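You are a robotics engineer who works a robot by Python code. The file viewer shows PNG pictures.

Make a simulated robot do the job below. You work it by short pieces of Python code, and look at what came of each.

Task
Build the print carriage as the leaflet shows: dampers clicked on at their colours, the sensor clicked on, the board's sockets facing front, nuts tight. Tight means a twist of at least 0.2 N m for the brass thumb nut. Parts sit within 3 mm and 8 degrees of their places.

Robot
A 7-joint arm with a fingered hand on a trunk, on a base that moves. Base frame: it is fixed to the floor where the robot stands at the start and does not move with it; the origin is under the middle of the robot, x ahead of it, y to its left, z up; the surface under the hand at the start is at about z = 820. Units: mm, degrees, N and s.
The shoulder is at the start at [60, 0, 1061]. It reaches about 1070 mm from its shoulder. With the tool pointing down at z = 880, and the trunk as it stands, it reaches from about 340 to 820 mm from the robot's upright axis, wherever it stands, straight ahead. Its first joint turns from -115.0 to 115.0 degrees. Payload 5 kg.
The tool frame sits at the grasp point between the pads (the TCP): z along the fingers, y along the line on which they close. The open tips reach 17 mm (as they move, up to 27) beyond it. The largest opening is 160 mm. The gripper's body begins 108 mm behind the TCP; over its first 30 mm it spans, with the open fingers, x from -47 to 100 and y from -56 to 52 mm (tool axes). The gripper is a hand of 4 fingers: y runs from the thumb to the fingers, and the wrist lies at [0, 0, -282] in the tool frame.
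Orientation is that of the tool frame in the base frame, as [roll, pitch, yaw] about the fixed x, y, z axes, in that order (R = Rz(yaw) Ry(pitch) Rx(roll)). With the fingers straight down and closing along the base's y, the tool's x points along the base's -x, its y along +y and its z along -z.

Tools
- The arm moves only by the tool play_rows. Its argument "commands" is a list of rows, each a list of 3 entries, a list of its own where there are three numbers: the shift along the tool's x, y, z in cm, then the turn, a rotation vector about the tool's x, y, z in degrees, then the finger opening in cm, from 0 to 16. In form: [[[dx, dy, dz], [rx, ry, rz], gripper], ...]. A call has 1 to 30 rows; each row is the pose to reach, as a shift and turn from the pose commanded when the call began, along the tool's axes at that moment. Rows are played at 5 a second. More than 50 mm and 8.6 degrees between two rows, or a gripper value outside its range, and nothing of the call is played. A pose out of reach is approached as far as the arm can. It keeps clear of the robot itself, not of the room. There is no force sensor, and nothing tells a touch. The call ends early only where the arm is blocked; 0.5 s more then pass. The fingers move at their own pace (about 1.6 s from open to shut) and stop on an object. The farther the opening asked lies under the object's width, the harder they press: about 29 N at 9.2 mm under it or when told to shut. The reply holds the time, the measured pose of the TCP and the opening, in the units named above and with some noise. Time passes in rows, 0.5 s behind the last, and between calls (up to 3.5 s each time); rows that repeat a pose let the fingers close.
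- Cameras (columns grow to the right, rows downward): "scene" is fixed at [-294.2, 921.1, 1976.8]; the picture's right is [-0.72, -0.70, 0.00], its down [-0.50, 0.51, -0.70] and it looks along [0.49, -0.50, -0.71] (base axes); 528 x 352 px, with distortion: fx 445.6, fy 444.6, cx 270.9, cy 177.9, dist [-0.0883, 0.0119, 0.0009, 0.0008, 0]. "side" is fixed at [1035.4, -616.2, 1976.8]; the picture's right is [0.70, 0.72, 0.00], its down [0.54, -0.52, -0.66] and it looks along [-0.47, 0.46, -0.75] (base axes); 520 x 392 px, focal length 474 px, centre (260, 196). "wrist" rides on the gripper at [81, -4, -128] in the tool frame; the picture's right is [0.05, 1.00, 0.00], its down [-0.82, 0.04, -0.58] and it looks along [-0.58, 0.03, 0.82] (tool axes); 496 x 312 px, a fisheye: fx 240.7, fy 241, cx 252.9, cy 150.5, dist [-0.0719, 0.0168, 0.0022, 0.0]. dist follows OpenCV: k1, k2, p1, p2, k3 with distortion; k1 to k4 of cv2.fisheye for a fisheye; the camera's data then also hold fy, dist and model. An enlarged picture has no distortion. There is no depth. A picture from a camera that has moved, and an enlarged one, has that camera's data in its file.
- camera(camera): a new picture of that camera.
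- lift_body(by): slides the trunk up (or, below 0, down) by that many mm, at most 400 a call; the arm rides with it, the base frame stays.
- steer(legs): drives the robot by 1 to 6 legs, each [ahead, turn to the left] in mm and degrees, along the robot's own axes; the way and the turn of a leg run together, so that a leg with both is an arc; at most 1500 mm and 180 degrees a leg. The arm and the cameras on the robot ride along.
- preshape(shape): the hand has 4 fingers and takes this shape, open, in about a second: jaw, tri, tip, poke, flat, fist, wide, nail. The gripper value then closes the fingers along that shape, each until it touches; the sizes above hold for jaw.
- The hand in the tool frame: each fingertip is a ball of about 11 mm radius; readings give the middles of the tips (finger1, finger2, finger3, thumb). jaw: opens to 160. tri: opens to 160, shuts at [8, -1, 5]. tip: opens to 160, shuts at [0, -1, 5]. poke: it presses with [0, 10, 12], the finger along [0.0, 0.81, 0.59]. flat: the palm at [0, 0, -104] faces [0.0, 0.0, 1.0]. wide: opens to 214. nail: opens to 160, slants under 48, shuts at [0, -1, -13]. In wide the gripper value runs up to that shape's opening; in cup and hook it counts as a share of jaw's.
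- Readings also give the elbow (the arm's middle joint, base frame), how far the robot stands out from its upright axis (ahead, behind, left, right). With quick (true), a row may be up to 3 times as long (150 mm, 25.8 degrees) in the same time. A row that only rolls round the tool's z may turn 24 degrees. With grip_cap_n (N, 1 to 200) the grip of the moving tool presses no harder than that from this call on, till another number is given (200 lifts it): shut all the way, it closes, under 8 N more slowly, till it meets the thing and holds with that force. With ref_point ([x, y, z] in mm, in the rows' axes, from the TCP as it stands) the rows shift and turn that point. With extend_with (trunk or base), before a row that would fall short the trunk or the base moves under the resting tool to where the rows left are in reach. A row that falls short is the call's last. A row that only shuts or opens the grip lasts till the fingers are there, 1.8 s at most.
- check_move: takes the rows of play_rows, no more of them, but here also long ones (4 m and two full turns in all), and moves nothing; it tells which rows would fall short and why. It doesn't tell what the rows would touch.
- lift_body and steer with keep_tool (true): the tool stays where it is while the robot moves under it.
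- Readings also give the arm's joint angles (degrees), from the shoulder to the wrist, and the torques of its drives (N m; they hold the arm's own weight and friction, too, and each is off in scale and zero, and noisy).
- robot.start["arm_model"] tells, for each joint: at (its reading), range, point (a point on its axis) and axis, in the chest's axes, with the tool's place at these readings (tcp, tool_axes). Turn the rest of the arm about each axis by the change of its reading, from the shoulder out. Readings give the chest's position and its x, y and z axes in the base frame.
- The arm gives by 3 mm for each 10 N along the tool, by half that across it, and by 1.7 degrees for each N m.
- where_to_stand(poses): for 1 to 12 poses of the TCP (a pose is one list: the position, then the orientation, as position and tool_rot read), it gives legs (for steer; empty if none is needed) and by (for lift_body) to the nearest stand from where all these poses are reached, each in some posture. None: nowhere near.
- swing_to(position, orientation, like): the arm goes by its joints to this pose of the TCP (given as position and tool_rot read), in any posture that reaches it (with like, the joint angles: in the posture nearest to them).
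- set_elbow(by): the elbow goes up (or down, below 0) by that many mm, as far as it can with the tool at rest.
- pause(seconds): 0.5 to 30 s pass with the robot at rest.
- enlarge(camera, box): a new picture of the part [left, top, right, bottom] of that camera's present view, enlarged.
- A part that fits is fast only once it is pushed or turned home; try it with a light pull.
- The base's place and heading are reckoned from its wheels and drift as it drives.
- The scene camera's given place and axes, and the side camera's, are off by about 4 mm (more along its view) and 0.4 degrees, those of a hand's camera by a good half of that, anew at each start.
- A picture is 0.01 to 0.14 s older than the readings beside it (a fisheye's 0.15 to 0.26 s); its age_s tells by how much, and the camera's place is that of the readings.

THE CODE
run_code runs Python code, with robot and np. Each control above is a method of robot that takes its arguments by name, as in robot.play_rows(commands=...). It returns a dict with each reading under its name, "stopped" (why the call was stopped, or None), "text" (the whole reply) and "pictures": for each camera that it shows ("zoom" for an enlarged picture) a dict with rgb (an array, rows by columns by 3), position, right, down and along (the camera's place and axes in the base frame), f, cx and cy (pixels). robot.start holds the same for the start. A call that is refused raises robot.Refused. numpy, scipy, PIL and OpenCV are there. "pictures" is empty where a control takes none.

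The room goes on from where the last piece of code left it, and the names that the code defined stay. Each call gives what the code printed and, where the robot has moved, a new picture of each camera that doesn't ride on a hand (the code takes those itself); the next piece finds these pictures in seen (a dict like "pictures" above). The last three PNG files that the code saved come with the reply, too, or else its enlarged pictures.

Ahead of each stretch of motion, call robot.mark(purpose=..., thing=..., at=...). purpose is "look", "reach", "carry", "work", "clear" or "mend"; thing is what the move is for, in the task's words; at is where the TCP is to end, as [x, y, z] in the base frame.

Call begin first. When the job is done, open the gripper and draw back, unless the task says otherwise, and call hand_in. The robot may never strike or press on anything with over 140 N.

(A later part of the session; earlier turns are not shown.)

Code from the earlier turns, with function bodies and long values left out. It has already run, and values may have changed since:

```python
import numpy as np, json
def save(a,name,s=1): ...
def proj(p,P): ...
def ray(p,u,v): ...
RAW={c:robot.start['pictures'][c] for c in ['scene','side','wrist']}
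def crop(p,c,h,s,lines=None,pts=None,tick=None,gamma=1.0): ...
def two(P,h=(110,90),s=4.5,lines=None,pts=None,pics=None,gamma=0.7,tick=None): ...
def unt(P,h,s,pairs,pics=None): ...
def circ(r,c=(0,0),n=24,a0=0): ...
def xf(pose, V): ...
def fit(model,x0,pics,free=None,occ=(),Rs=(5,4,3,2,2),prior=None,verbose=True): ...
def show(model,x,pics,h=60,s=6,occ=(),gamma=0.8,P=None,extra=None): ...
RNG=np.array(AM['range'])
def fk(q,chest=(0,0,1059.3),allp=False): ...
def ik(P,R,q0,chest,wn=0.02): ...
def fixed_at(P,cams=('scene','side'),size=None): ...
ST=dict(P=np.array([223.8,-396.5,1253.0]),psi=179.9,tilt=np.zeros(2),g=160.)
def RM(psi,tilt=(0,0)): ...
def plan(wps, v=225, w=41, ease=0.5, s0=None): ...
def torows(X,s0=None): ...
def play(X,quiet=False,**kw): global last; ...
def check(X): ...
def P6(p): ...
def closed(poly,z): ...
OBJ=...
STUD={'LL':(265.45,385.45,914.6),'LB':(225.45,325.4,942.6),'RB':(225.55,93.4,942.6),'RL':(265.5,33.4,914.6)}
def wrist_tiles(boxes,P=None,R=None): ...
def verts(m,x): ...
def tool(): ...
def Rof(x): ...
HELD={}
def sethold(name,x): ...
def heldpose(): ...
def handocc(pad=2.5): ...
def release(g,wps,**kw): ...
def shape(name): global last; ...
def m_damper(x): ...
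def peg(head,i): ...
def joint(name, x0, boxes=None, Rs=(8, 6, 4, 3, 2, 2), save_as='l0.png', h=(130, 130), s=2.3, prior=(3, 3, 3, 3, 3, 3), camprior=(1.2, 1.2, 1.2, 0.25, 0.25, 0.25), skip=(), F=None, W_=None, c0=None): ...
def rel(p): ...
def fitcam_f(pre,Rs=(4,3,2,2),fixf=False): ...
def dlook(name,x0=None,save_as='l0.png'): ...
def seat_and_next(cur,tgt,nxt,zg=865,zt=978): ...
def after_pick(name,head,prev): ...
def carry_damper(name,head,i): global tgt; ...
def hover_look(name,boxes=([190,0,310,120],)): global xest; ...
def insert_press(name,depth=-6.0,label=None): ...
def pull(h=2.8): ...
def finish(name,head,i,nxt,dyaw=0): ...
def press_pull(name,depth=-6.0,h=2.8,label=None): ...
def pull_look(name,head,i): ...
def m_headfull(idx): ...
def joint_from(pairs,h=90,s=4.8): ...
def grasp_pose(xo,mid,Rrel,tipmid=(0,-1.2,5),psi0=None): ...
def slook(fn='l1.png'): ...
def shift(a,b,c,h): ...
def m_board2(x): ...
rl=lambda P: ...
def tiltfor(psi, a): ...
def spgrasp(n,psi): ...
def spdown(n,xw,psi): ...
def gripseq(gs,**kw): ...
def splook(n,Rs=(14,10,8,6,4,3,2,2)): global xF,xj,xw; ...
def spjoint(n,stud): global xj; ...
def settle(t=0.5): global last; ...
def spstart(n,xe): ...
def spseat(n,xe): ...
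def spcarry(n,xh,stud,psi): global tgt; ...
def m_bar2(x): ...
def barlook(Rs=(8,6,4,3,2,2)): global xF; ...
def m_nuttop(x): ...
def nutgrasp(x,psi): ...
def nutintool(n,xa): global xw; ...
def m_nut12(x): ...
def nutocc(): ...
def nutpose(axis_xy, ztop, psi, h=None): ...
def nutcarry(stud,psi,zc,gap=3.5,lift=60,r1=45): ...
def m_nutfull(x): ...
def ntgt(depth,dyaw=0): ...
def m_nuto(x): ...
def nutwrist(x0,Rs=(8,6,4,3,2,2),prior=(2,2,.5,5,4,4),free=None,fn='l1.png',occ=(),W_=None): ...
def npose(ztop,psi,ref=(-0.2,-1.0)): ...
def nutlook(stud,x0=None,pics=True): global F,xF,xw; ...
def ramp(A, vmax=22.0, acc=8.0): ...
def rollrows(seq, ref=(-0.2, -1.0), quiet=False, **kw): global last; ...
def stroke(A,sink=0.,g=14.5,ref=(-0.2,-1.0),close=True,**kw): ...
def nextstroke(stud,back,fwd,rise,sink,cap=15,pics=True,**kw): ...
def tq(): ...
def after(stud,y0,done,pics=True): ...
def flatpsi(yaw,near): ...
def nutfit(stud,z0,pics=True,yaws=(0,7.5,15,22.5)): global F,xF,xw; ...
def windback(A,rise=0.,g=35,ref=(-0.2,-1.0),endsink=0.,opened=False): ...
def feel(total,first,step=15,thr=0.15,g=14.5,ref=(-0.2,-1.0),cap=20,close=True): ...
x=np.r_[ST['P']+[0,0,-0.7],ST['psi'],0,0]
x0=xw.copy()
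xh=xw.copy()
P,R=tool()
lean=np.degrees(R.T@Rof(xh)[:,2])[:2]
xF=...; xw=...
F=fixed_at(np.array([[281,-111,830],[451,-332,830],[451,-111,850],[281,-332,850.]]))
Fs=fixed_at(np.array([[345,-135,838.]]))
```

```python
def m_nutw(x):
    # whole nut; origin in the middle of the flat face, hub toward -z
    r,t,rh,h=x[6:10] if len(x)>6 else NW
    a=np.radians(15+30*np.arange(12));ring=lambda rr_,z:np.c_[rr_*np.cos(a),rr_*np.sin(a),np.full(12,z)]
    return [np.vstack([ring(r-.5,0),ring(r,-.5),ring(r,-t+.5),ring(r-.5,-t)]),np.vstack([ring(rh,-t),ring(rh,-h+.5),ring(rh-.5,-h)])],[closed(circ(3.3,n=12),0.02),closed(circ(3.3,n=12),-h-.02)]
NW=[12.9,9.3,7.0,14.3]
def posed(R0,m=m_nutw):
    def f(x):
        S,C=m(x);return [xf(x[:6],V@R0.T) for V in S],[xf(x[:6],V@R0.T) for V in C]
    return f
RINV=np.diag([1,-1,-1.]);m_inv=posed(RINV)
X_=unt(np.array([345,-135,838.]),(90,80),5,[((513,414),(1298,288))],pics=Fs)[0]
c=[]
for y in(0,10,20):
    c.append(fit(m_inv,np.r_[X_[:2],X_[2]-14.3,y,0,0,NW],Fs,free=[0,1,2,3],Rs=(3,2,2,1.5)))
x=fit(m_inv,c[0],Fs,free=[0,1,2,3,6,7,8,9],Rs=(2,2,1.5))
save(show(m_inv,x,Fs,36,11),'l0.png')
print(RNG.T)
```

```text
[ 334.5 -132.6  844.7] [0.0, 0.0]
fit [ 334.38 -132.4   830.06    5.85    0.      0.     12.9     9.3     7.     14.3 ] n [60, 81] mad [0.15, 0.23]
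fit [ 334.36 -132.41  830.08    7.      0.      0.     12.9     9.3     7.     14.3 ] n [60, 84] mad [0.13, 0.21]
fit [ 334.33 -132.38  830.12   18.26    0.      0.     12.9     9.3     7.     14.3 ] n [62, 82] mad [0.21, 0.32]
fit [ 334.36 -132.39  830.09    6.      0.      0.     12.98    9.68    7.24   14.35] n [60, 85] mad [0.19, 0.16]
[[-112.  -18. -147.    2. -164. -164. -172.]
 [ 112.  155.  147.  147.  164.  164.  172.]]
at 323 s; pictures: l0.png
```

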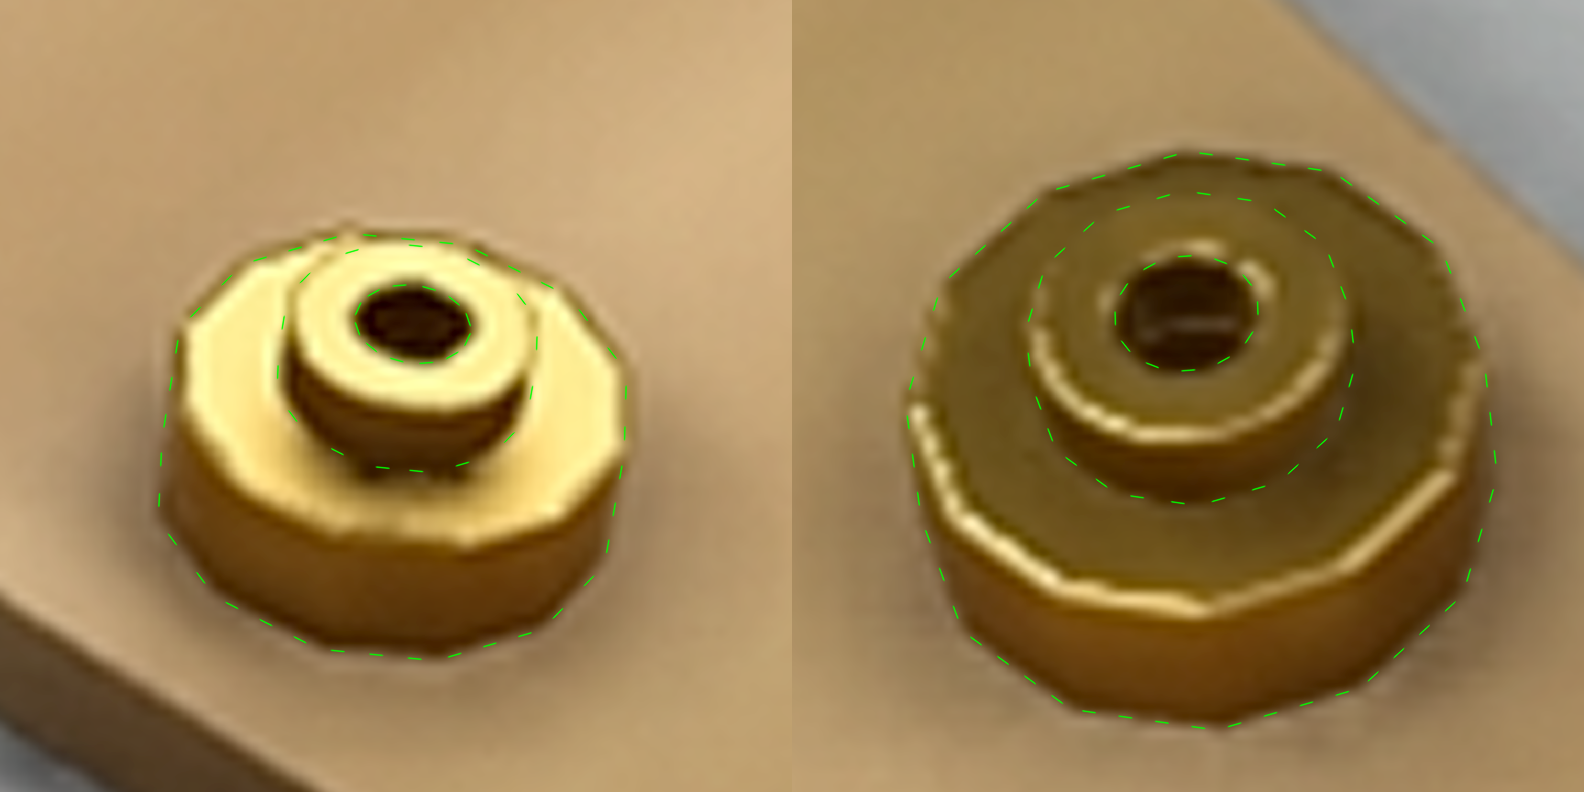

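```python
NW=[12.92,9.6,7.1,14.3];xinv=x[:6].copy()
def lean(psi,a): h=np.radians(psi-90);return a*np.array([np.cos(h),np.sin(h)])
W=[dict(P=[280,100,990],psi=230),dict(P=[334,-132,900],psi=126),dict(P=[334,-132,832]),dict(P=[350,-90,920]),
   dict(P=[442,130,915],psi=90,tilt=lean(90,80)),dict(P=[442,130,884]),dict(P=[442,130,930]),dict(P=[442,145,915],tilt=lean(90,-30)),dict(P=[442,145,888]),dict(P=[442,145,960]),
   dict(P=[225,325,975],psi=135,tilt=lean(135,60)),dict(P=[225,325,950])]
X=plan(W);q=np.array(last['joint angles']);ch=np.array(last['chest position'])
for i,xx in enumerate(X):
    q,e=ik(xx[:3],RM(xx[3],xx[4:6]),q,ch)
    if i%4==0 or i==len(X)-1: print(xx[:6].round(0),q.round(0),round(e,1),fk(q,ch,True)[2][3].round(0))
print(robot.check_move(commands=torows(X[np.linspace(0,len(X)-1,30).round().astype(int)[:18]]))['text'][:600])
```

```text
[226. 320. 965. 310.   0.   0.] [  11.   33.   70.  123.  -57.   61. -153.] 0.0 [ 164.   -6. 1462.]
[245. 241. 974. 282.   0.   0.] [  26.   24.   73.  129.  -47.   56. -139.] 0.0 [ 107.  -43. 1493.]
[267. 153. 984. 249.   0.   0.] [  46.   15.   76.  133.  -34.   52. -129.] 0.0 [  40.  -50. 1517.]
[287.  71. 979. 217.   0.   0.] [  54.   10.   70.  135.  -27.   50. -115.] 0.0 [  16.  -46. 1524.]
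[304.  -1. 951. 185.   0.   0.] [ 52.  14.  55. 134. -31.  45. -89.] 0.0 [  36.  -72. 1515.]
[320. -73. 923. 152.   0.   0.] [ 49.  19.  42. 131. -33.  42. -64.] 0.0 [  60. -101. 1501.]
[ 334. -132.  867.  126.    0.    0.] [ 44.  28.  28. 127. -35.  35. -40.] 0.0 [ 105. -134. 1470.]
[358. -70. 920. 123.   7.   0.] [ 47.  25.  37. 124. -23.  44. -47.] 0.0 [  85. -122. 1484.]
[392.  11. 918. 109.  37.   0.] [ 58.  42.  47. 116.  -5.  51. -56.] 0.0 [ 112. -222. 1414.]
[426.  93. 916.  96.  66.   0.] [ 58.  65.  50. 107.   5.  59. -59.] 0.0 [ 154. -293. 1285.]
[442. 130. 930.  90.  77.   0.] [ 56.  72.  52. 104.   9.  63. -57.] 0.0 [ 173. -296. 1241.]
[442. 135. 925.  90.  44.   0.] [ 43.  46.  45. 111.   9.  47. -36.] 0.0 [ 176. -182. 1394.]
[442. 139. 921.  90.  12.   0.] [ 11.  31.  24. 110. -13.  46.  -1.] 0.0 [ 167.  -27. 1459.]
[442. 144. 916.  90. -21.   0.] [-21.  36.   7. 100. -45.  66.  26.] 0.0 [ 179.   95. 1435.]
[431. 154. 961.  92. -26.   2.] [-25.  35.   5.  96. -49.  80.  19.] 0.0 [ 166.  110. 1441.]
[357. 215. 966. 108.  -2.  17.] [-10.  31.  19. 101. -25.  77. -10.] 0.0 [ 162.   49. 1459.]
[283. 277. 971. 123.  23.  31.] [  7.  34.  33. 109.  -3.  74. -40.] 0.0 [ 184.   -9. 1447.]
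[225. 325. 959. 135.  42.  42.] [ 17.  47.  43. 115.  10.  68. -63.] 0.0 [ 236.  -64. 1388.]
[225. 325. 950. 135.  42.  42.] [ 17.  48.  42. 115.  10.  68. -63.] 0.0 [ 241.  -64. 1382.]
would fall short: row 11 (row 11: joint 7 at its end (1 is at the shoulder); short by 38.0 mm and 203.0 degrees; another posture of the arm reaches the last pose; with extend_with the robot looks for a place from which the rows are in reach)
fingertips at the last pose, as now bent (base frame): [[566.0, 124.0, 963.0], [459.0, 137.0, 929.0], [567.0, 110.0, 905.0], [422.0, 135.0, 930.0]]
at 323 s; pictures: scene, side
```

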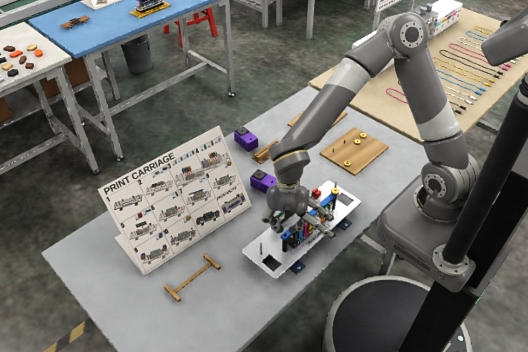

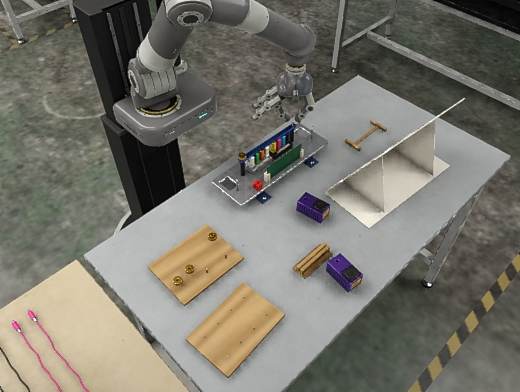

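```python
_torows=torows
def torows(X,s0=None):
    rows=_torows(X,s0);prev=np.zeros(3)
    for r_ in rows:
        v=np.array(r_[1],float);n=np.linalg.norm(v)
        if n>1e-6:
            v=min((v,v*(n-360)/n),key=lambda a:np.linalg.norm(a-prev))
        r_[1]=[float(a) for a in v];prev=v
    return rows
hov=np.array([335.2,-131.8,885.]);P0=ST['P'].copy()
X=plan([dict(P=P0+[4,-20,24],psi=303,g=25,r=18),dict(P=[300,-5,985],psi=190,g=70,r=90),dict(P=hov+[-3,10,35],psi=136,g=100,r=25),dict(P=hov,psi=126,g=110)],ease=0.4,w=42.5)
print(X.round(0))
if check(X):
    robot.mark(purpose='mend',thing='brass thumb nut',at=[335,-132,832]);play(X);shape('nail')
```

```text
[[ 226.  319.  970.  310.    0.    0.   17.]
 [ 229.  305.  984.  304.    0.    0.   23.]
 [ 234.  282.  988.  295.    0.    0.   28.]
 [ 239.  259.  988.  287.    0.    0.   32.]
 [ 245.  236.  988.  278.    0.    0.   35.]
 [ 250.  213.  987.  270.    0.    0.   38.]
 [ 255.  190.  987.  261.    0.    0.   42.]
 [ 261.  167.  987.  253.    0.    0.   45.]
 [ 266.  144.  987.  244.    0.    0.   48.]
 [ 271.  121.  986.  236.    0.    0.   52.]
 [ 277.   97.  986.  227.    0.    0.   55.]
 [ 282.   74.  986.  219.    0.    0.   58.]
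 [ 287.   52.  985.  211.    0.    0.   62.]
 [ 292.   30.  982.  202.    0.    0.   66.]
 [ 298.    8.  978.  194.    0.    0.   69.]
 [ 303.  -13.  973.  185.    0.    0.   73.]
 [ 308.  -33.  967.  177.    0.    0.   78.]
 [ 313.  -52.  958.  168.    0.    0.   82.]
 [ 318.  -70.  949.  160.    0.    0.   87.]
 [ 323.  -89.  938.  151.    0.    0.   91.]
 [ 328. -107.  928.  143.    0.    0.   96.]
 [ 332. -122.  912.  134.    0.    0.  102.]
 [ 335. -130.  892.  128.    0.    0.  108.]
 [ 335. -132.  885.  126.    0.    0.  110.]]
24 every row is in reach
rows 24 t 328.6 cmd [ 335.2 -131.8  885. ] psi 126.0 g 110.0 | read-cmd [0.5 1.1 1.2] rot [0.02 0.14 0.  ] grip 107.8
  tips [[30.0, 124.2, -14.8], [0.5, 65.4, 6.4], [-29.9, 125.2, -14.1], [-0.1, -67.3, 3.6]] 
  q [48.4, 26.6, 33.9, 127.1, -36.9, 38.8, -40.4] tau [-0.11, -18.29, 2.32, -6.56, 0.06, -0.2, -0.09] cz 1144.8
rows 0 t 329.5 cmd [ 335.2 -131.8  885. ] psi 126.0 g 160.0 | read-cmd [0.6 0.7 1.4] rot [ 0.08  0.06 -0.  ] grip 160.1
  tips [[30.0, 124.2, -14.8], [0.1, 90.6, 7.7], [-29.9, 125.2, -14.1], [0.3, -90.2, 5.0]] 
  q [48.4, 26.5, 33.9, 127.1, -36.8, 38.8, -40.5] tau [0.15, -18.3, 2.82, -6.79, 0.04, -0.01, -0.12] cz 1144.8
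at 329 s; pictures: scene, side
```

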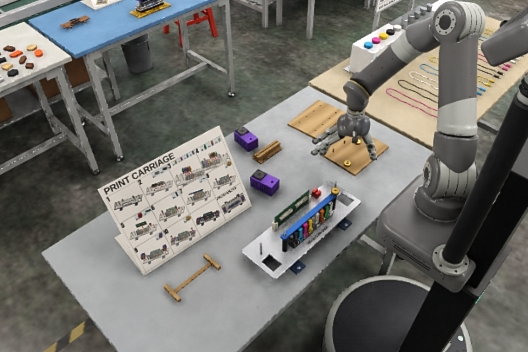

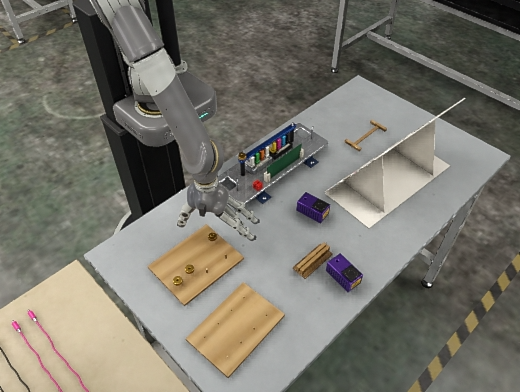

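```python
X=plan([dict(P=[335.2,-131.8,866],g=42)],ease=0.3)
play(np.vstack([X,np.r_[X[-1,:6],36]]))
def tipsview(fn='l2.png',h=(85,70),s=5.2,extra=()):
    P,R=tool();Pw=P+np.array(last['fingertips'])[[1,3]]@R.T;print('tips (cmd frame)',Pw.round(1))
    F=fixed_at(np.vstack([Pw,Pw-[0,0,15]]+list(extra)));save(two(Pw.mean(0)-[0,0,8],h,s,pts=Pw,pics=F),fn);return F
F=tipsview()
W_=wrist_tiles([[180,40,330,190]])
xw=fit(m_inv,xinv,W_,free=[0,1,3],occ=handocc(),Rs=(8,6,4,3,2,2));print((xw-xinv).round(2))
save(show(m_inv,xw,W_,(170,170),2.6,occ=handocc()),'l1.png')
```

```text
rows 9 t 333.2 cmd [ 335.2 -131.8  866. ] psi 126.0 g 36.0 | read-cmd [-0.9  0.8  2.3] rot [ 0.08  0.06 -0.  ] grip 34.2
  tips [[29.9, 124.5, -14.9], [-0.7, 28.7, -11.9], [-29.9, 125.2, -14.1], [-0.1, -30.3, -13.4]] 
  q [46.5, 28.9, 31.6, 127.1, -38.6, 36.2, -37.8] tau [0.19, -18.97, 2.85, -6.39, 0.05, -0.1, -0.12] cz 1144.8
tips (cmd frame) [[ 358.8 -115.5  877.9]
 [ 310.7 -149.7  879.4]]
fit [ 333.91 -132.29  830.09    7.22    0.      0.  ] n [110] mad [0.23]
[-0.44  0.1   0.    1.22  0.    0.  ]
at 333 s; pictures: scene, side, l2.png, l1.png
```

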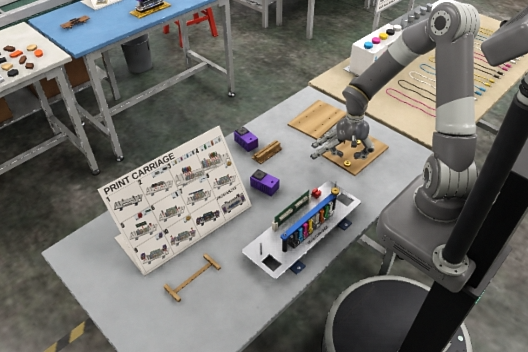

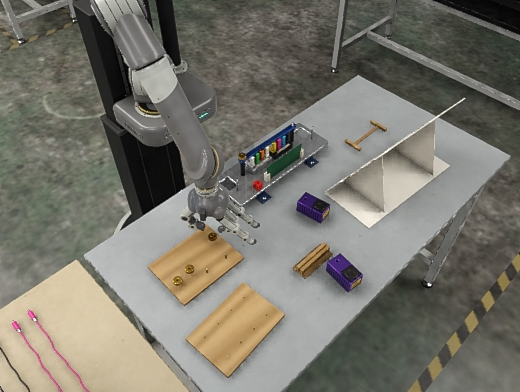

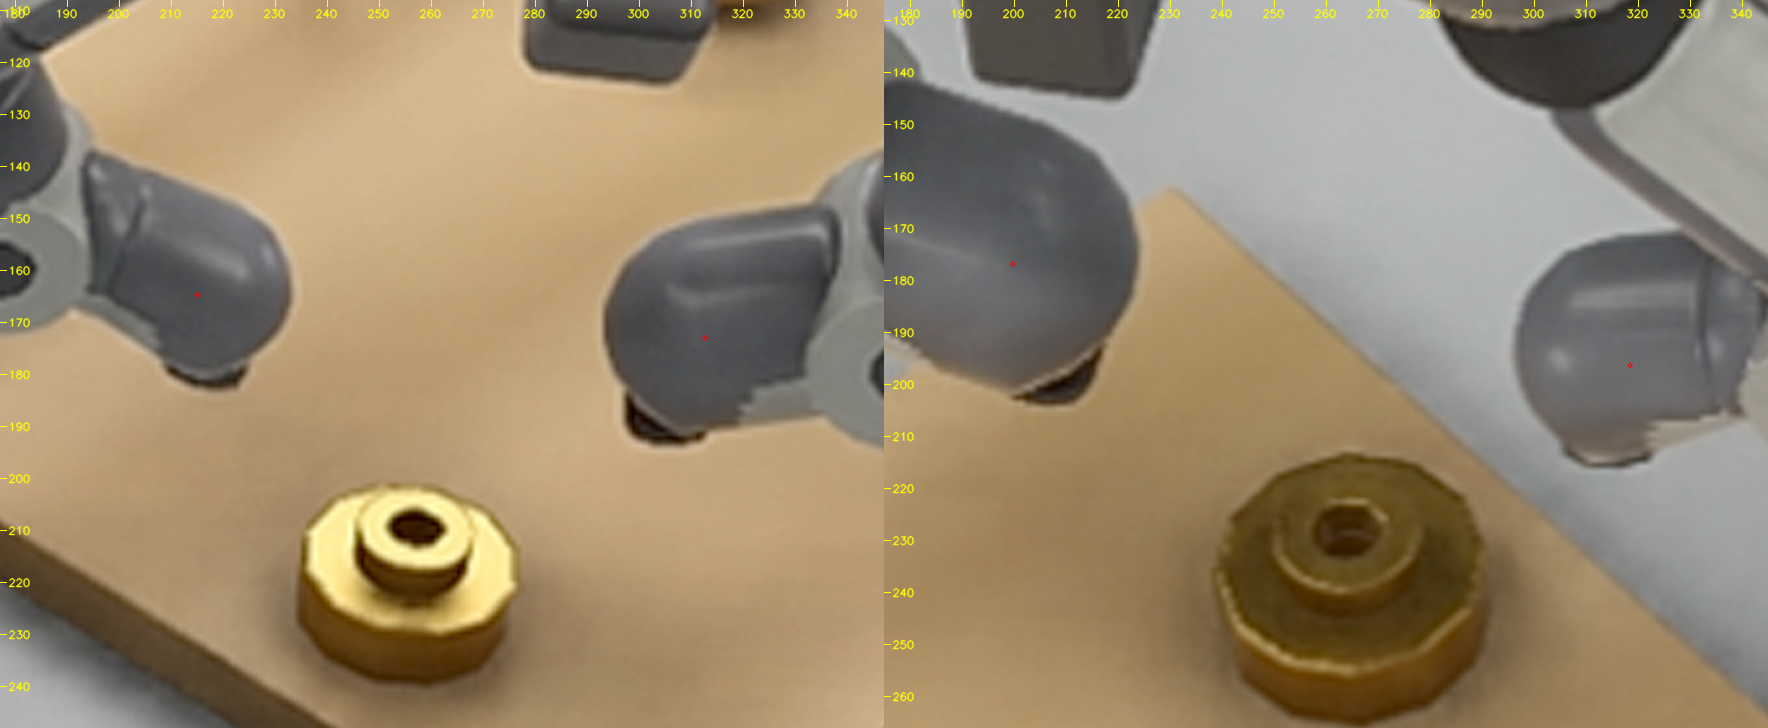

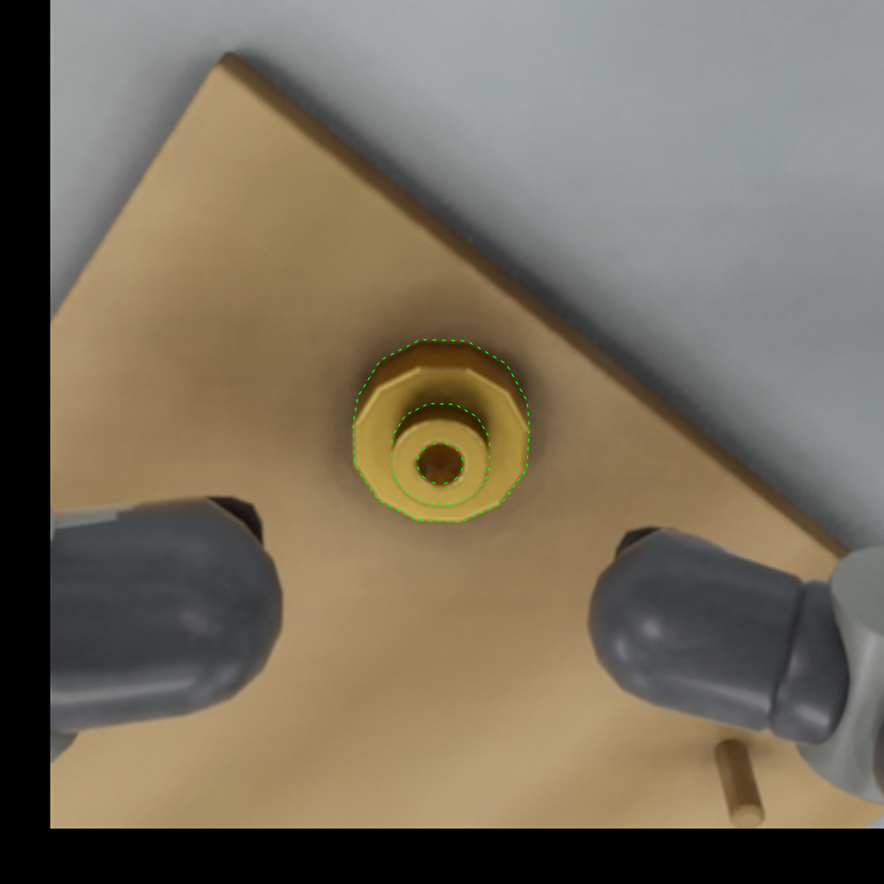

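```python
P,R=tool();Pw=P+np.array(last['fingertips'])[[1,3]]@R.T;C_=Pw.mean(0)-[0,0,8]
def pray(i,q,h=(85,70),s=5.2):
    p=F[i];c=proj(p,C_);x0,y0=int(c[0]-h[0]),int(c[1]-h[1]);o,d=ray(p,x0+(q[0]-i*int(int(2*h[0])*s))/s,y0+q[1]/s);return R.T@(o-P),R.T@d
def atx(r,x): o,d=r;return (o+d*(x-o[0])/d[0]).round(1)
for nm,a,b in(('thumb nail',(640,436),(1078,400)),('finger nail',(232,386),(1580,461)),('thumb ball',(703,325),(1010,255)),('finger ball',(197,280),(1630,350))):
    for w in((0,) if 'ball' in nm else (2,3,4,5,6)): print(nm,w,atx(pray(0,a),w),atx(pray(1,b),-w))
save(np.hstack([crop(F[i],proj(F[i],Pw[k]-[0,0,3]),(30,30),7.5,tick=0,gamma=.7) for k in(0,1) for i in(0,1)]),'l0.png')
```

```text
thumb nail 2 [  2.  -24.7   1.1] [ -2.  -25.1   3.9]
thumb nail 3 [  3.  -24.6   0.2] [ -3.  -24.7   2.6]
thumb nail 4 [  4.  -24.5  -0.7] [ -4.  -24.4   1.2]
thumb nail 5 [  5.  -24.4  -1.6] [ -5.  -24.   -0.2]
thumb nail 6 [  6.  -24.3  -2.5] [ -6.  -23.6  -1.6]
finger nail 2 [ 2.  23.3 -0.5] [-2.  23.3  2.4]
finger nail 3 [ 3.  23.4 -1.4] [-3.  23.6  1. ]
finger nail 4 [ 4.  23.5 -2.3] [-4.  24.  -0.4]
finger nail 5 [ 5.  23.5 -3.2] [-5.  24.3 -1.8]
finger nail 6 [ 6.  23.6 -4.1] [-6.  24.6 -3.1]
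thumb ball 0 [  0.  -29.8 -15.5] [  0.  -30.5 -14.6]
finger ball 0 [  0.   29.1 -14.8] [  0.   28.6 -13.3]
at 333 s; pictures: l0.png
```

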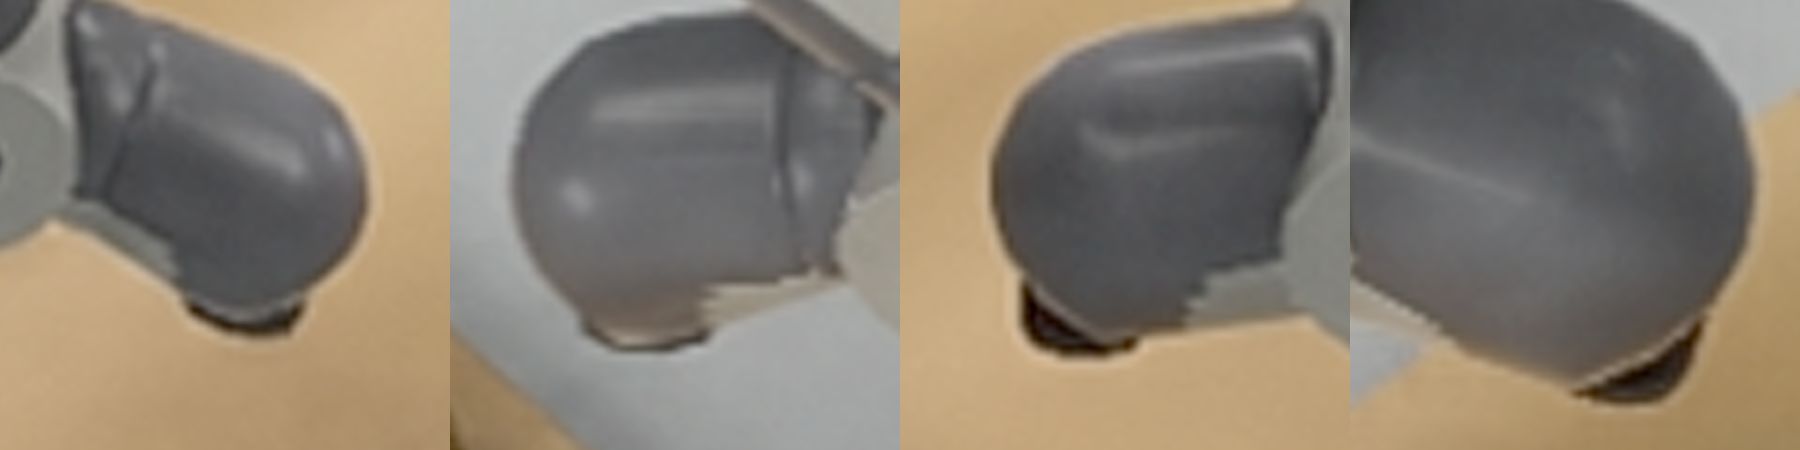

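```python
X=plan([dict(P=[335.0,-132.9,845],psi=127,v=70,r=3),dict(P=[335.0,-132.9,831],v=30)],ease=0.3);X=np.vstack([X,X[-1:]])
if check(X): play(X)
F=tipsview(h=(70,55),s=6.3)
W_=wrist_tiles([[190,70,320,200]])
x0=xinv.copy();x0[2]-=1.8
xw=fit(m_inv,x0,W_,free=[0,1,3],occ=handocc(),Rs=(10,8,6,4,3,2,2));P,R=tool();print('nut face in tool',(R.T@(xw[:3]-P)).round(2),xw[3])
save(show(m_inv,xw,W_,(170,170),2.6,occ=handocc()),'l1.png')
```

```text
7 every row is in reach
rows 7 t 334.6 cmd [ 335.  -132.9  831. ] psi 127.0 g 36.0 | read-cmd [0.8 1.6 0.9] rot [ 0.08  0.06 -0.2 ] grip 34.6
  tips [[29.9, 124.5, -14.9], [-0.1, 29.0, -12.3], [-29.9, 125.2, -14.1], [-0.3, -31.1, -13.8]] 
  q [43.0, 33.3, 27.4, 126.9, -41.7, 31.4, -33.7] tau [0.21, -20.53, 2.59, -5.52, -0.01, -0.16, -0.08] cz 1144.8
tips (cmd frame) [[ 358.2 -115.5  843.3]
 [ 310.3 -151.9  844.8]]
fit [ 334.51 -132.52  828.29    7.24    0.      0.  ] n [157] mad [0.36]
nut face in tool [ 0.6  -0.16  2.71] 7.242948481036364
at 335 s; pictures: scene, side, l2.png, l1.png
```

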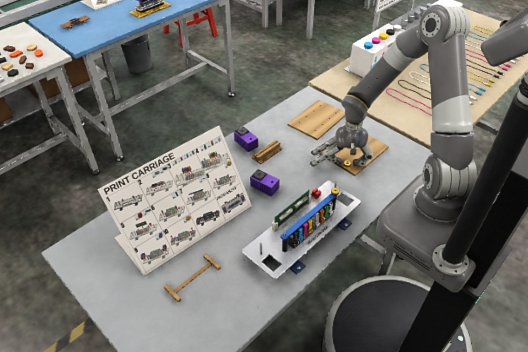

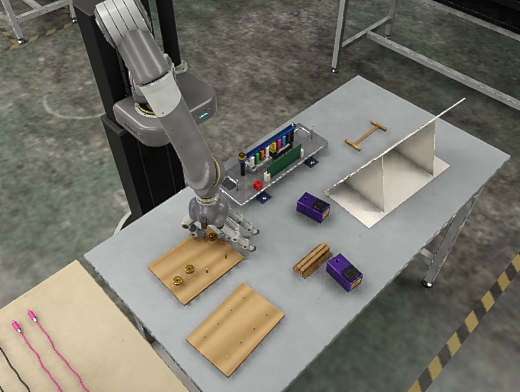

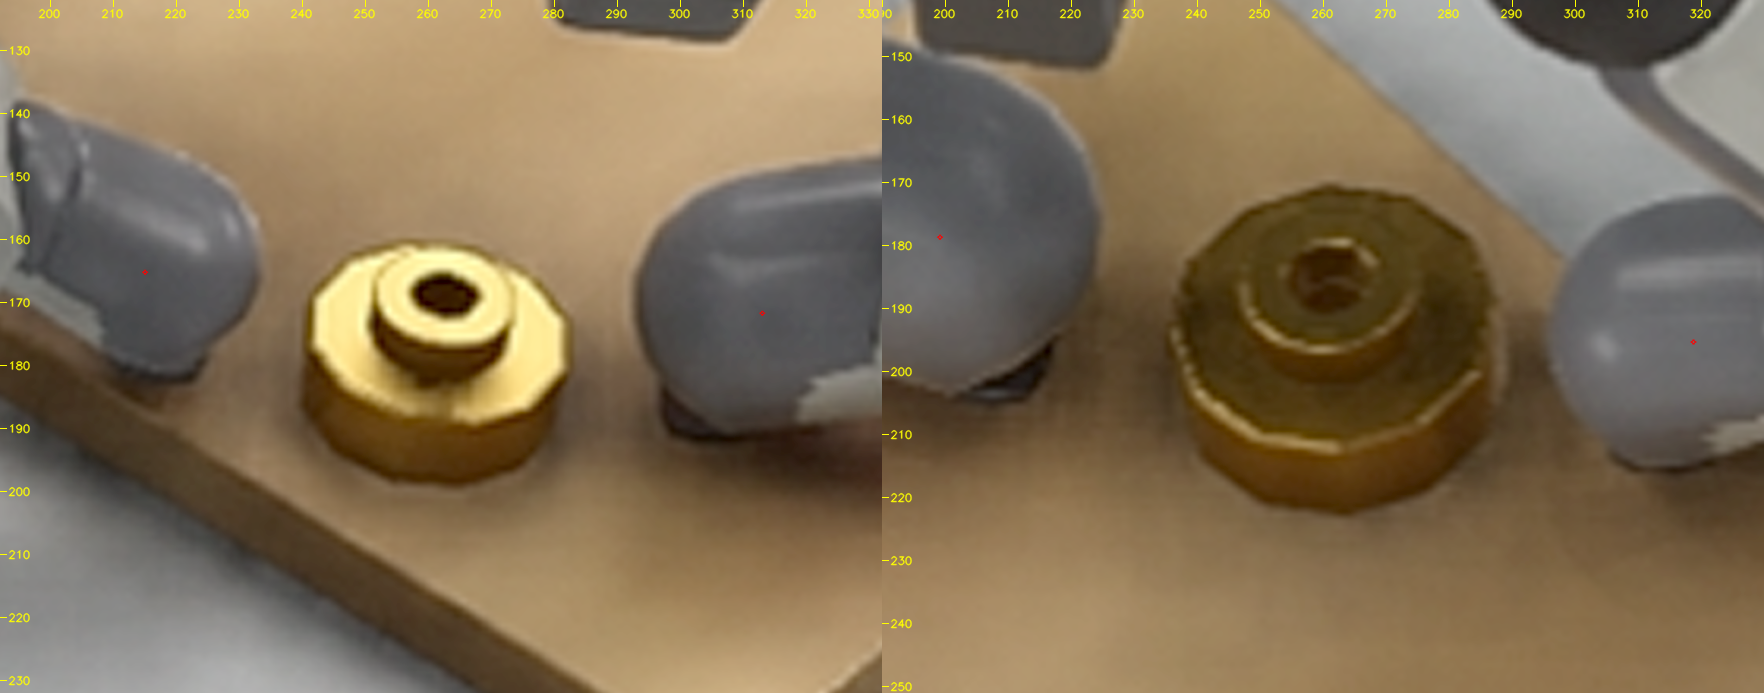

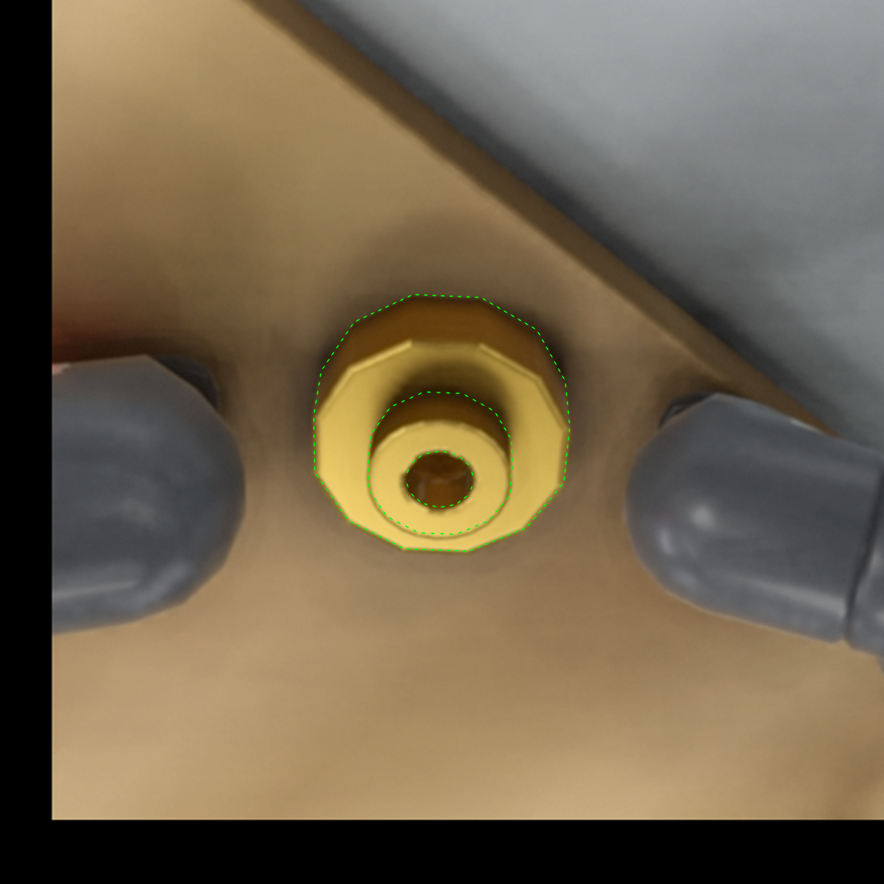

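```python
x=np.r_[335.0,-132.9,828.2,127,0,0]
play(np.array([np.r_[x+[0,0,1.2,0,0,0],36],np.r_[x,36]]))
gripseq([0,0],grip_cap_n=5)
F=tipsview(h=(70,55),s=6.3)
W_=wrist_tiles([[190,70,320,200]])
x0=xw.copy()
xw=fit(m_inv,x0,W_,free=[0,1,3,4,5],occ=handocc(0),Rs=(10,8,6,4,3,2,2),prior=(3,3,3,5,3,3));P,R=tool();print('nut face in tool',(R.T@(xw[:3]-P)).round(2),xw[3:])
save(show(m_inv,xw,W_,(170,170),2.6,occ=handocc(0)),'l1.png')
```

```text
rows 2 t 335.4 cmd [ 335.  -132.9  828.2] psi 127.0 g 36.0 | read-cmd [0.6 1.5 0.5] rot [-0.12  0.16 -0.2 ] grip 34.6
  tips [[29.9, 124.5, -14.9], [-0.1, 29.0, -12.3], [-29.9, 125.2, -14.1], [-0.3, -31.1, -13.8]] 
  q [42.7, 33.6, 27.1, 126.8, -41.9, 31.0, -33.3] tau [-0.29, -19.84, 2.64, -5.73, -0.05, -0.2, -0.07] cz 1144.8
rows 2 t 336.9 cmd [ 335.  -132.9  828.2] psi 127.0 g 0.0 | read-cmd [0.5 1.3 0.8] rot [ 0.08  0.06 -0.3 ] grip 20.9
  tips [[29.2, 110.1, -3.7], [-0.1, 19.5, -11.9], [-30.3, 109.3, -2.0], [-0.5, -24.5, -14.3]] 
  q [42.7, 33.6, 27.1, 126.8, -41.9, 31.1, -33.3] tau [0.13, -20.63, 2.78, -5.47, 0.04, -0.09, -0.1] cz 1144.8
tips (cmd frame) [[ 350.6 -121.2  840.1]
 [ 315.7 -148.   842.5]]
fit [ 332.95 -134.52  828.29    0.33  -13.29    9.1 ] n [114] mad [0.45]
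nut face in tool [-0.06 -2.61 -0.09] [  0.32878625 -13.29481684   9.09765074]
at 337 s; pictures: scene, side, l2.png, l1.png
```

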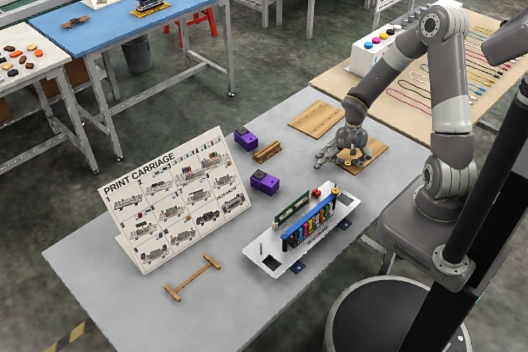

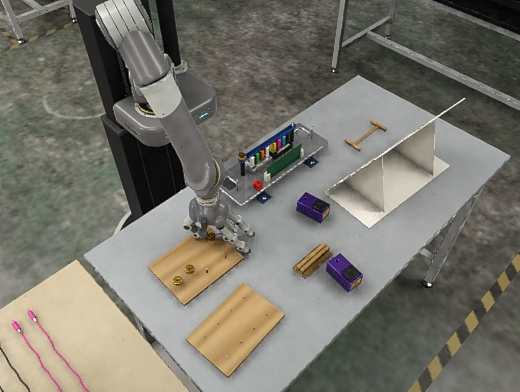

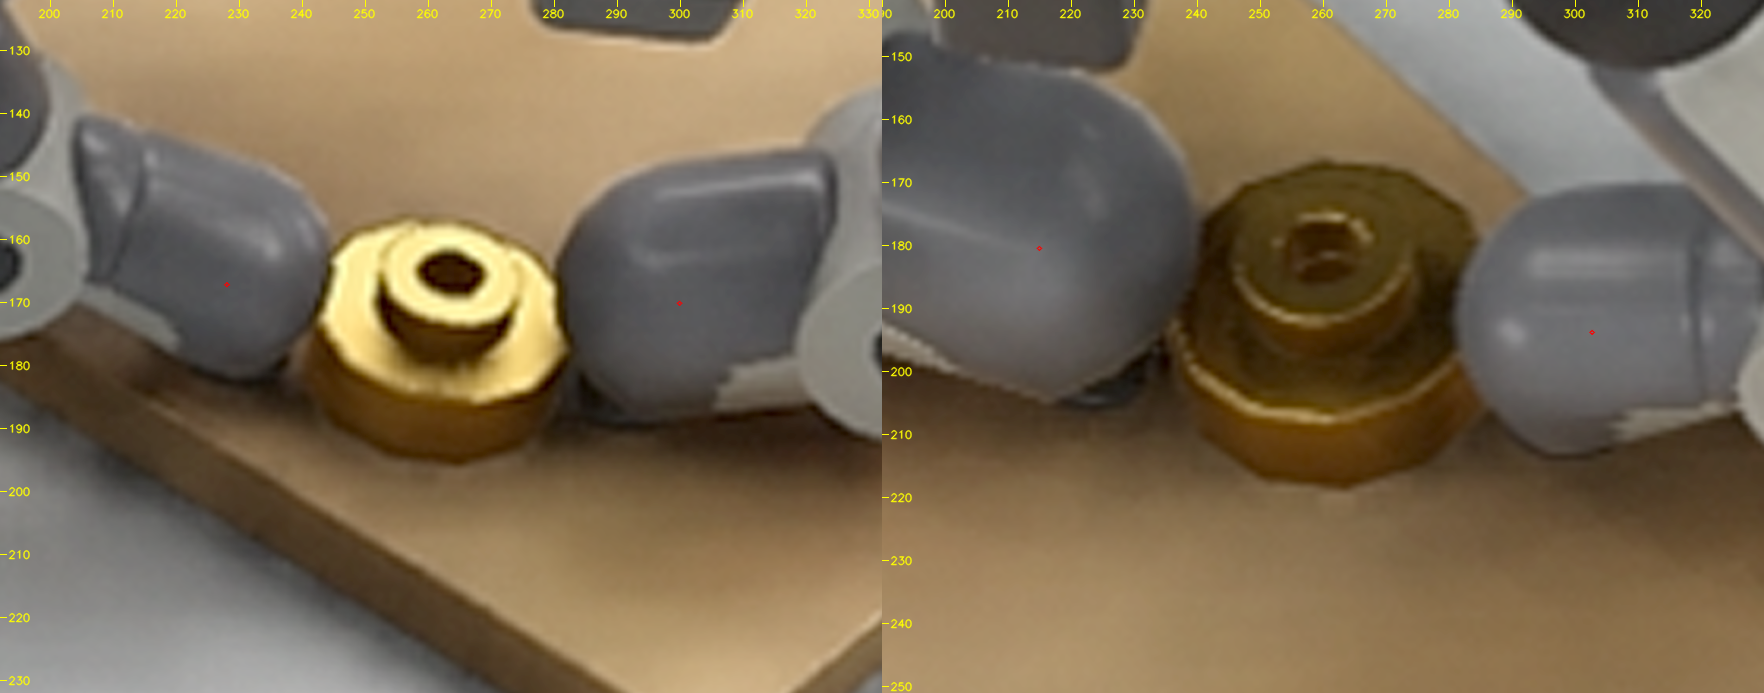

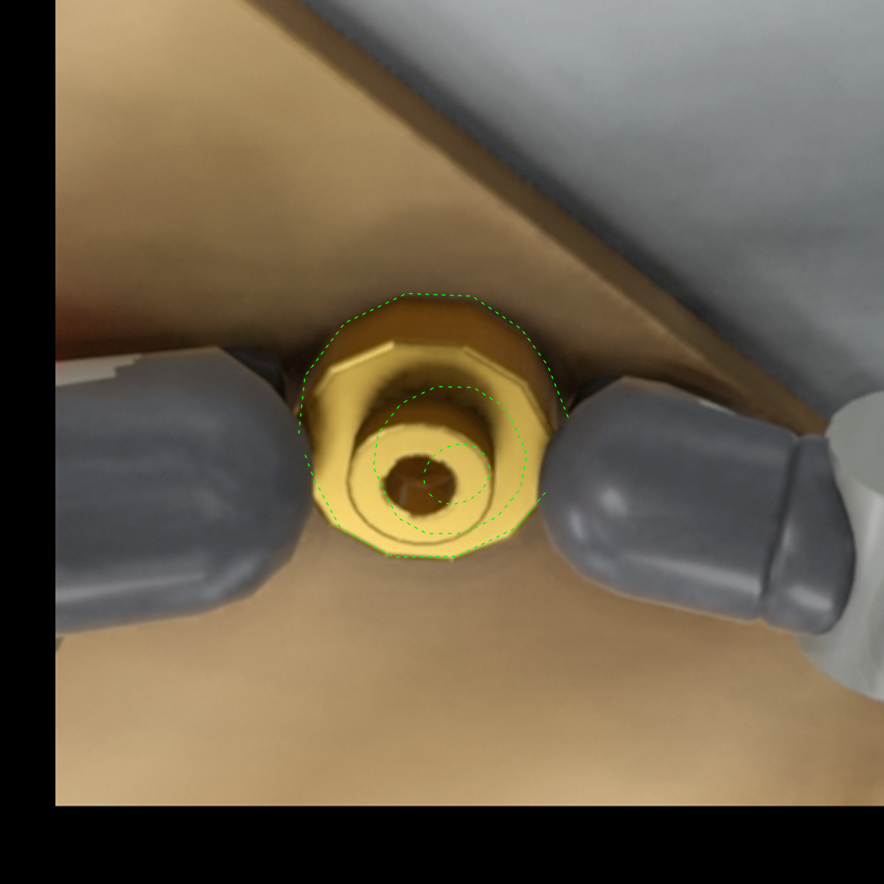

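```python
P0=ST['P'].copy()
play(np.array([np.r_[P0+[0,0,dz],127,0,0,0] for dz in(3,9,16,20,20)]))
F=tipsview(h=(70,55),s=6.3)
P,R=tool();x0=P6(np.r_[P+R@[0.3,-1.5,-1.0],7.2])
W_=wrist_tiles([[190,70,320,200]])
xw=fit(m_inv,x0,W_,free=[0,1,3],occ=handocc(1),Rs=(8,6,4,3),prior=(3,3,3,5,3,3))
xw=fit(m_inv,xw,W_,occ=handocc(1),Rs=(5,4,3,2,2),prior=(3,3,1,5,3,3));print('nut face in tool',(R.T@(xw[:3]-P)).round(2),xw[3:])
save(show(m_inv,xw,W_,(170,170),2.6,occ=handocc(1)),'l1.png')
xF=fit(m_inv,xw+[0,0,1,0,0,0],F,occ=handocc(1),Rs=(4,3,2,2),prior=(3,3,3,2,3,3))
```

```text
rows 5 t 338.2 cmd [ 335.  -132.9  848.2] psi 127.0 g 0.0 | read-cmd [0.7 1.  2.2] rot [ 0.02  0.14 -0.1 ] grip 18.2
  tips [[30.1, 99.9, 2.2], [0.4, 19.3, -12.3], [-30.6, 105.0, -0.8], [-0.1, -22.8, -14.0]] 
  q [44.7, 31.1, 29.4, 127.1, -40.1, 33.7, -36.3] tau [0.55, -19.7, 2.87, -6.33, 0.12, -0.02, -0.14] cz 1144.8
tips (cmd frame) [[ 350.2 -121.   860.5]
 [ 316.9 -146.7  862.2]]
fit [ 331.73 -132.4   849.2     3.29    0.      0.  ] n [122] mad [0.84]
fit [ 334.24 -133.98  845.34    3.3     4.27  -11.69] n [139] mad [0.32]
nut face in tool [-0.41 -1.26  2.86] [  3.30023439   4.27216176 -11.69325946]
fit [ 333.7  -132.92  848.19    3.63    5.02  -11.12] n [55, 66] mad [0.24, 0.19]
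at 338 s; pictures: scene, side, l2.png, l1.png
```

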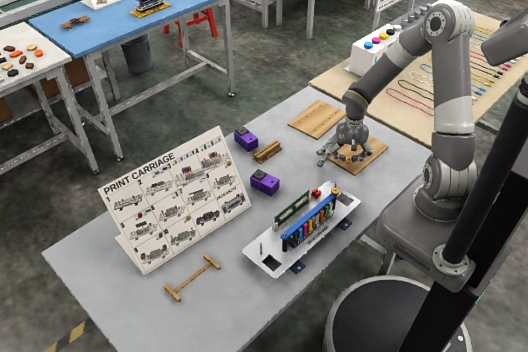

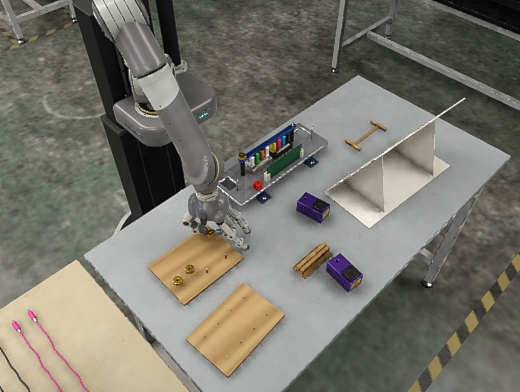

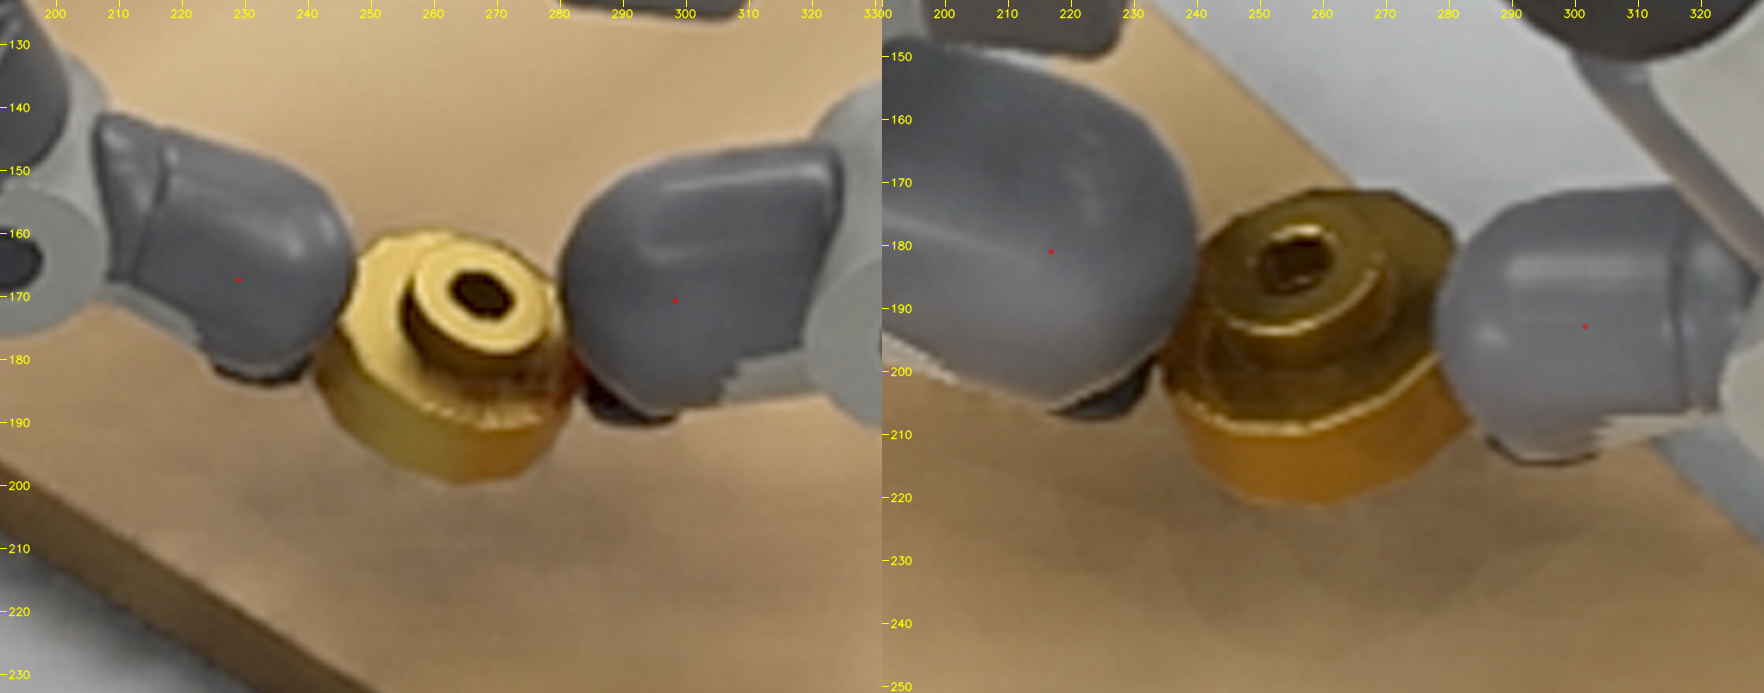

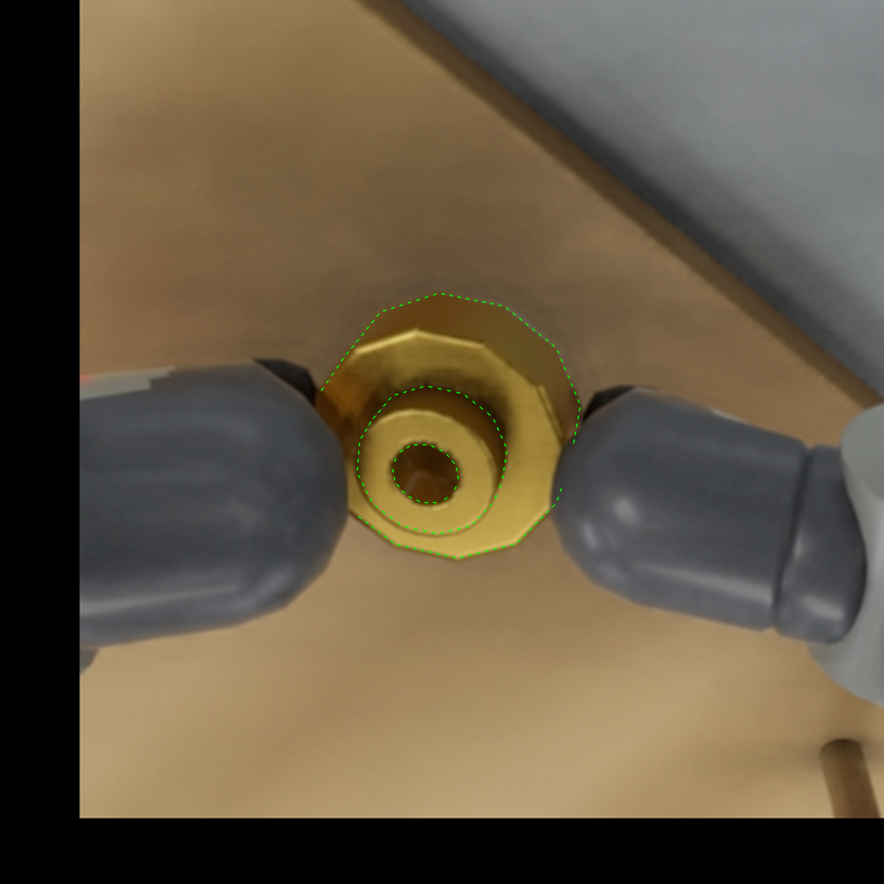

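```python
def invlook(x0,fn='l1.png',m=None,Rs=(8,6,4,3,2,2)):
    m=m or m_inv;W_=wrist_tiles([[190,70,320,200]]);P,R=tool()
    x=fit(m,x0,W_,occ=handocc(1),Rs=Rs,prior=(3,3,1,5,3,3));print('nut face in tool',(R.T@(x[:3]-P)).round(2),'lean in tool',np.degrees(R.T@Rof(x)[:,2])[:2].round(1))
    save(show(m,x,W_,(170,170),2.6,occ=handocc(1)),fn);return x
xw0=invlook(xw,'l0.png')
settle(1.5)
xw=invlook(xw)
```

```text
fit [ 334.26 -134.03  845.26    3.25    4.32  -11.48] n [139] mad [0.32]
nut face in tool [-0.46 -1.27  2.94] lean in tool [  3.4 -11.7]
rows 0 t 339.7 cmd [ 335.  -132.9  848.2] psi 127.0 g 0.0 | read-cmd [0.7 1.1 2.1] rot [ 0.02  0.14 -0.2 ] grip 18.2
  tips [[30.1, 99.9, 2.2], [0.4, 19.3, -12.3], [-30.6, 105.0, -0.8], [-0.1, -22.8, -14.0]] 
  q [44.7, 31.1, 29.4, 127.0, -40.1, 33.7, -36.3] tau [0.17, -20.09, 2.87, -6.03, -0.01, -0.09, -0.11] cz 1144.8
fit [ 334.28 -134.05  845.23    3.18    3.93  -11.44] n [139] mad [0.3]
nut face in tool [-0.49 -1.27  2.97] lean in tool [  3.7 -11.4]
at 340 s; pictures: scene, side, l0.png, l1.png
```

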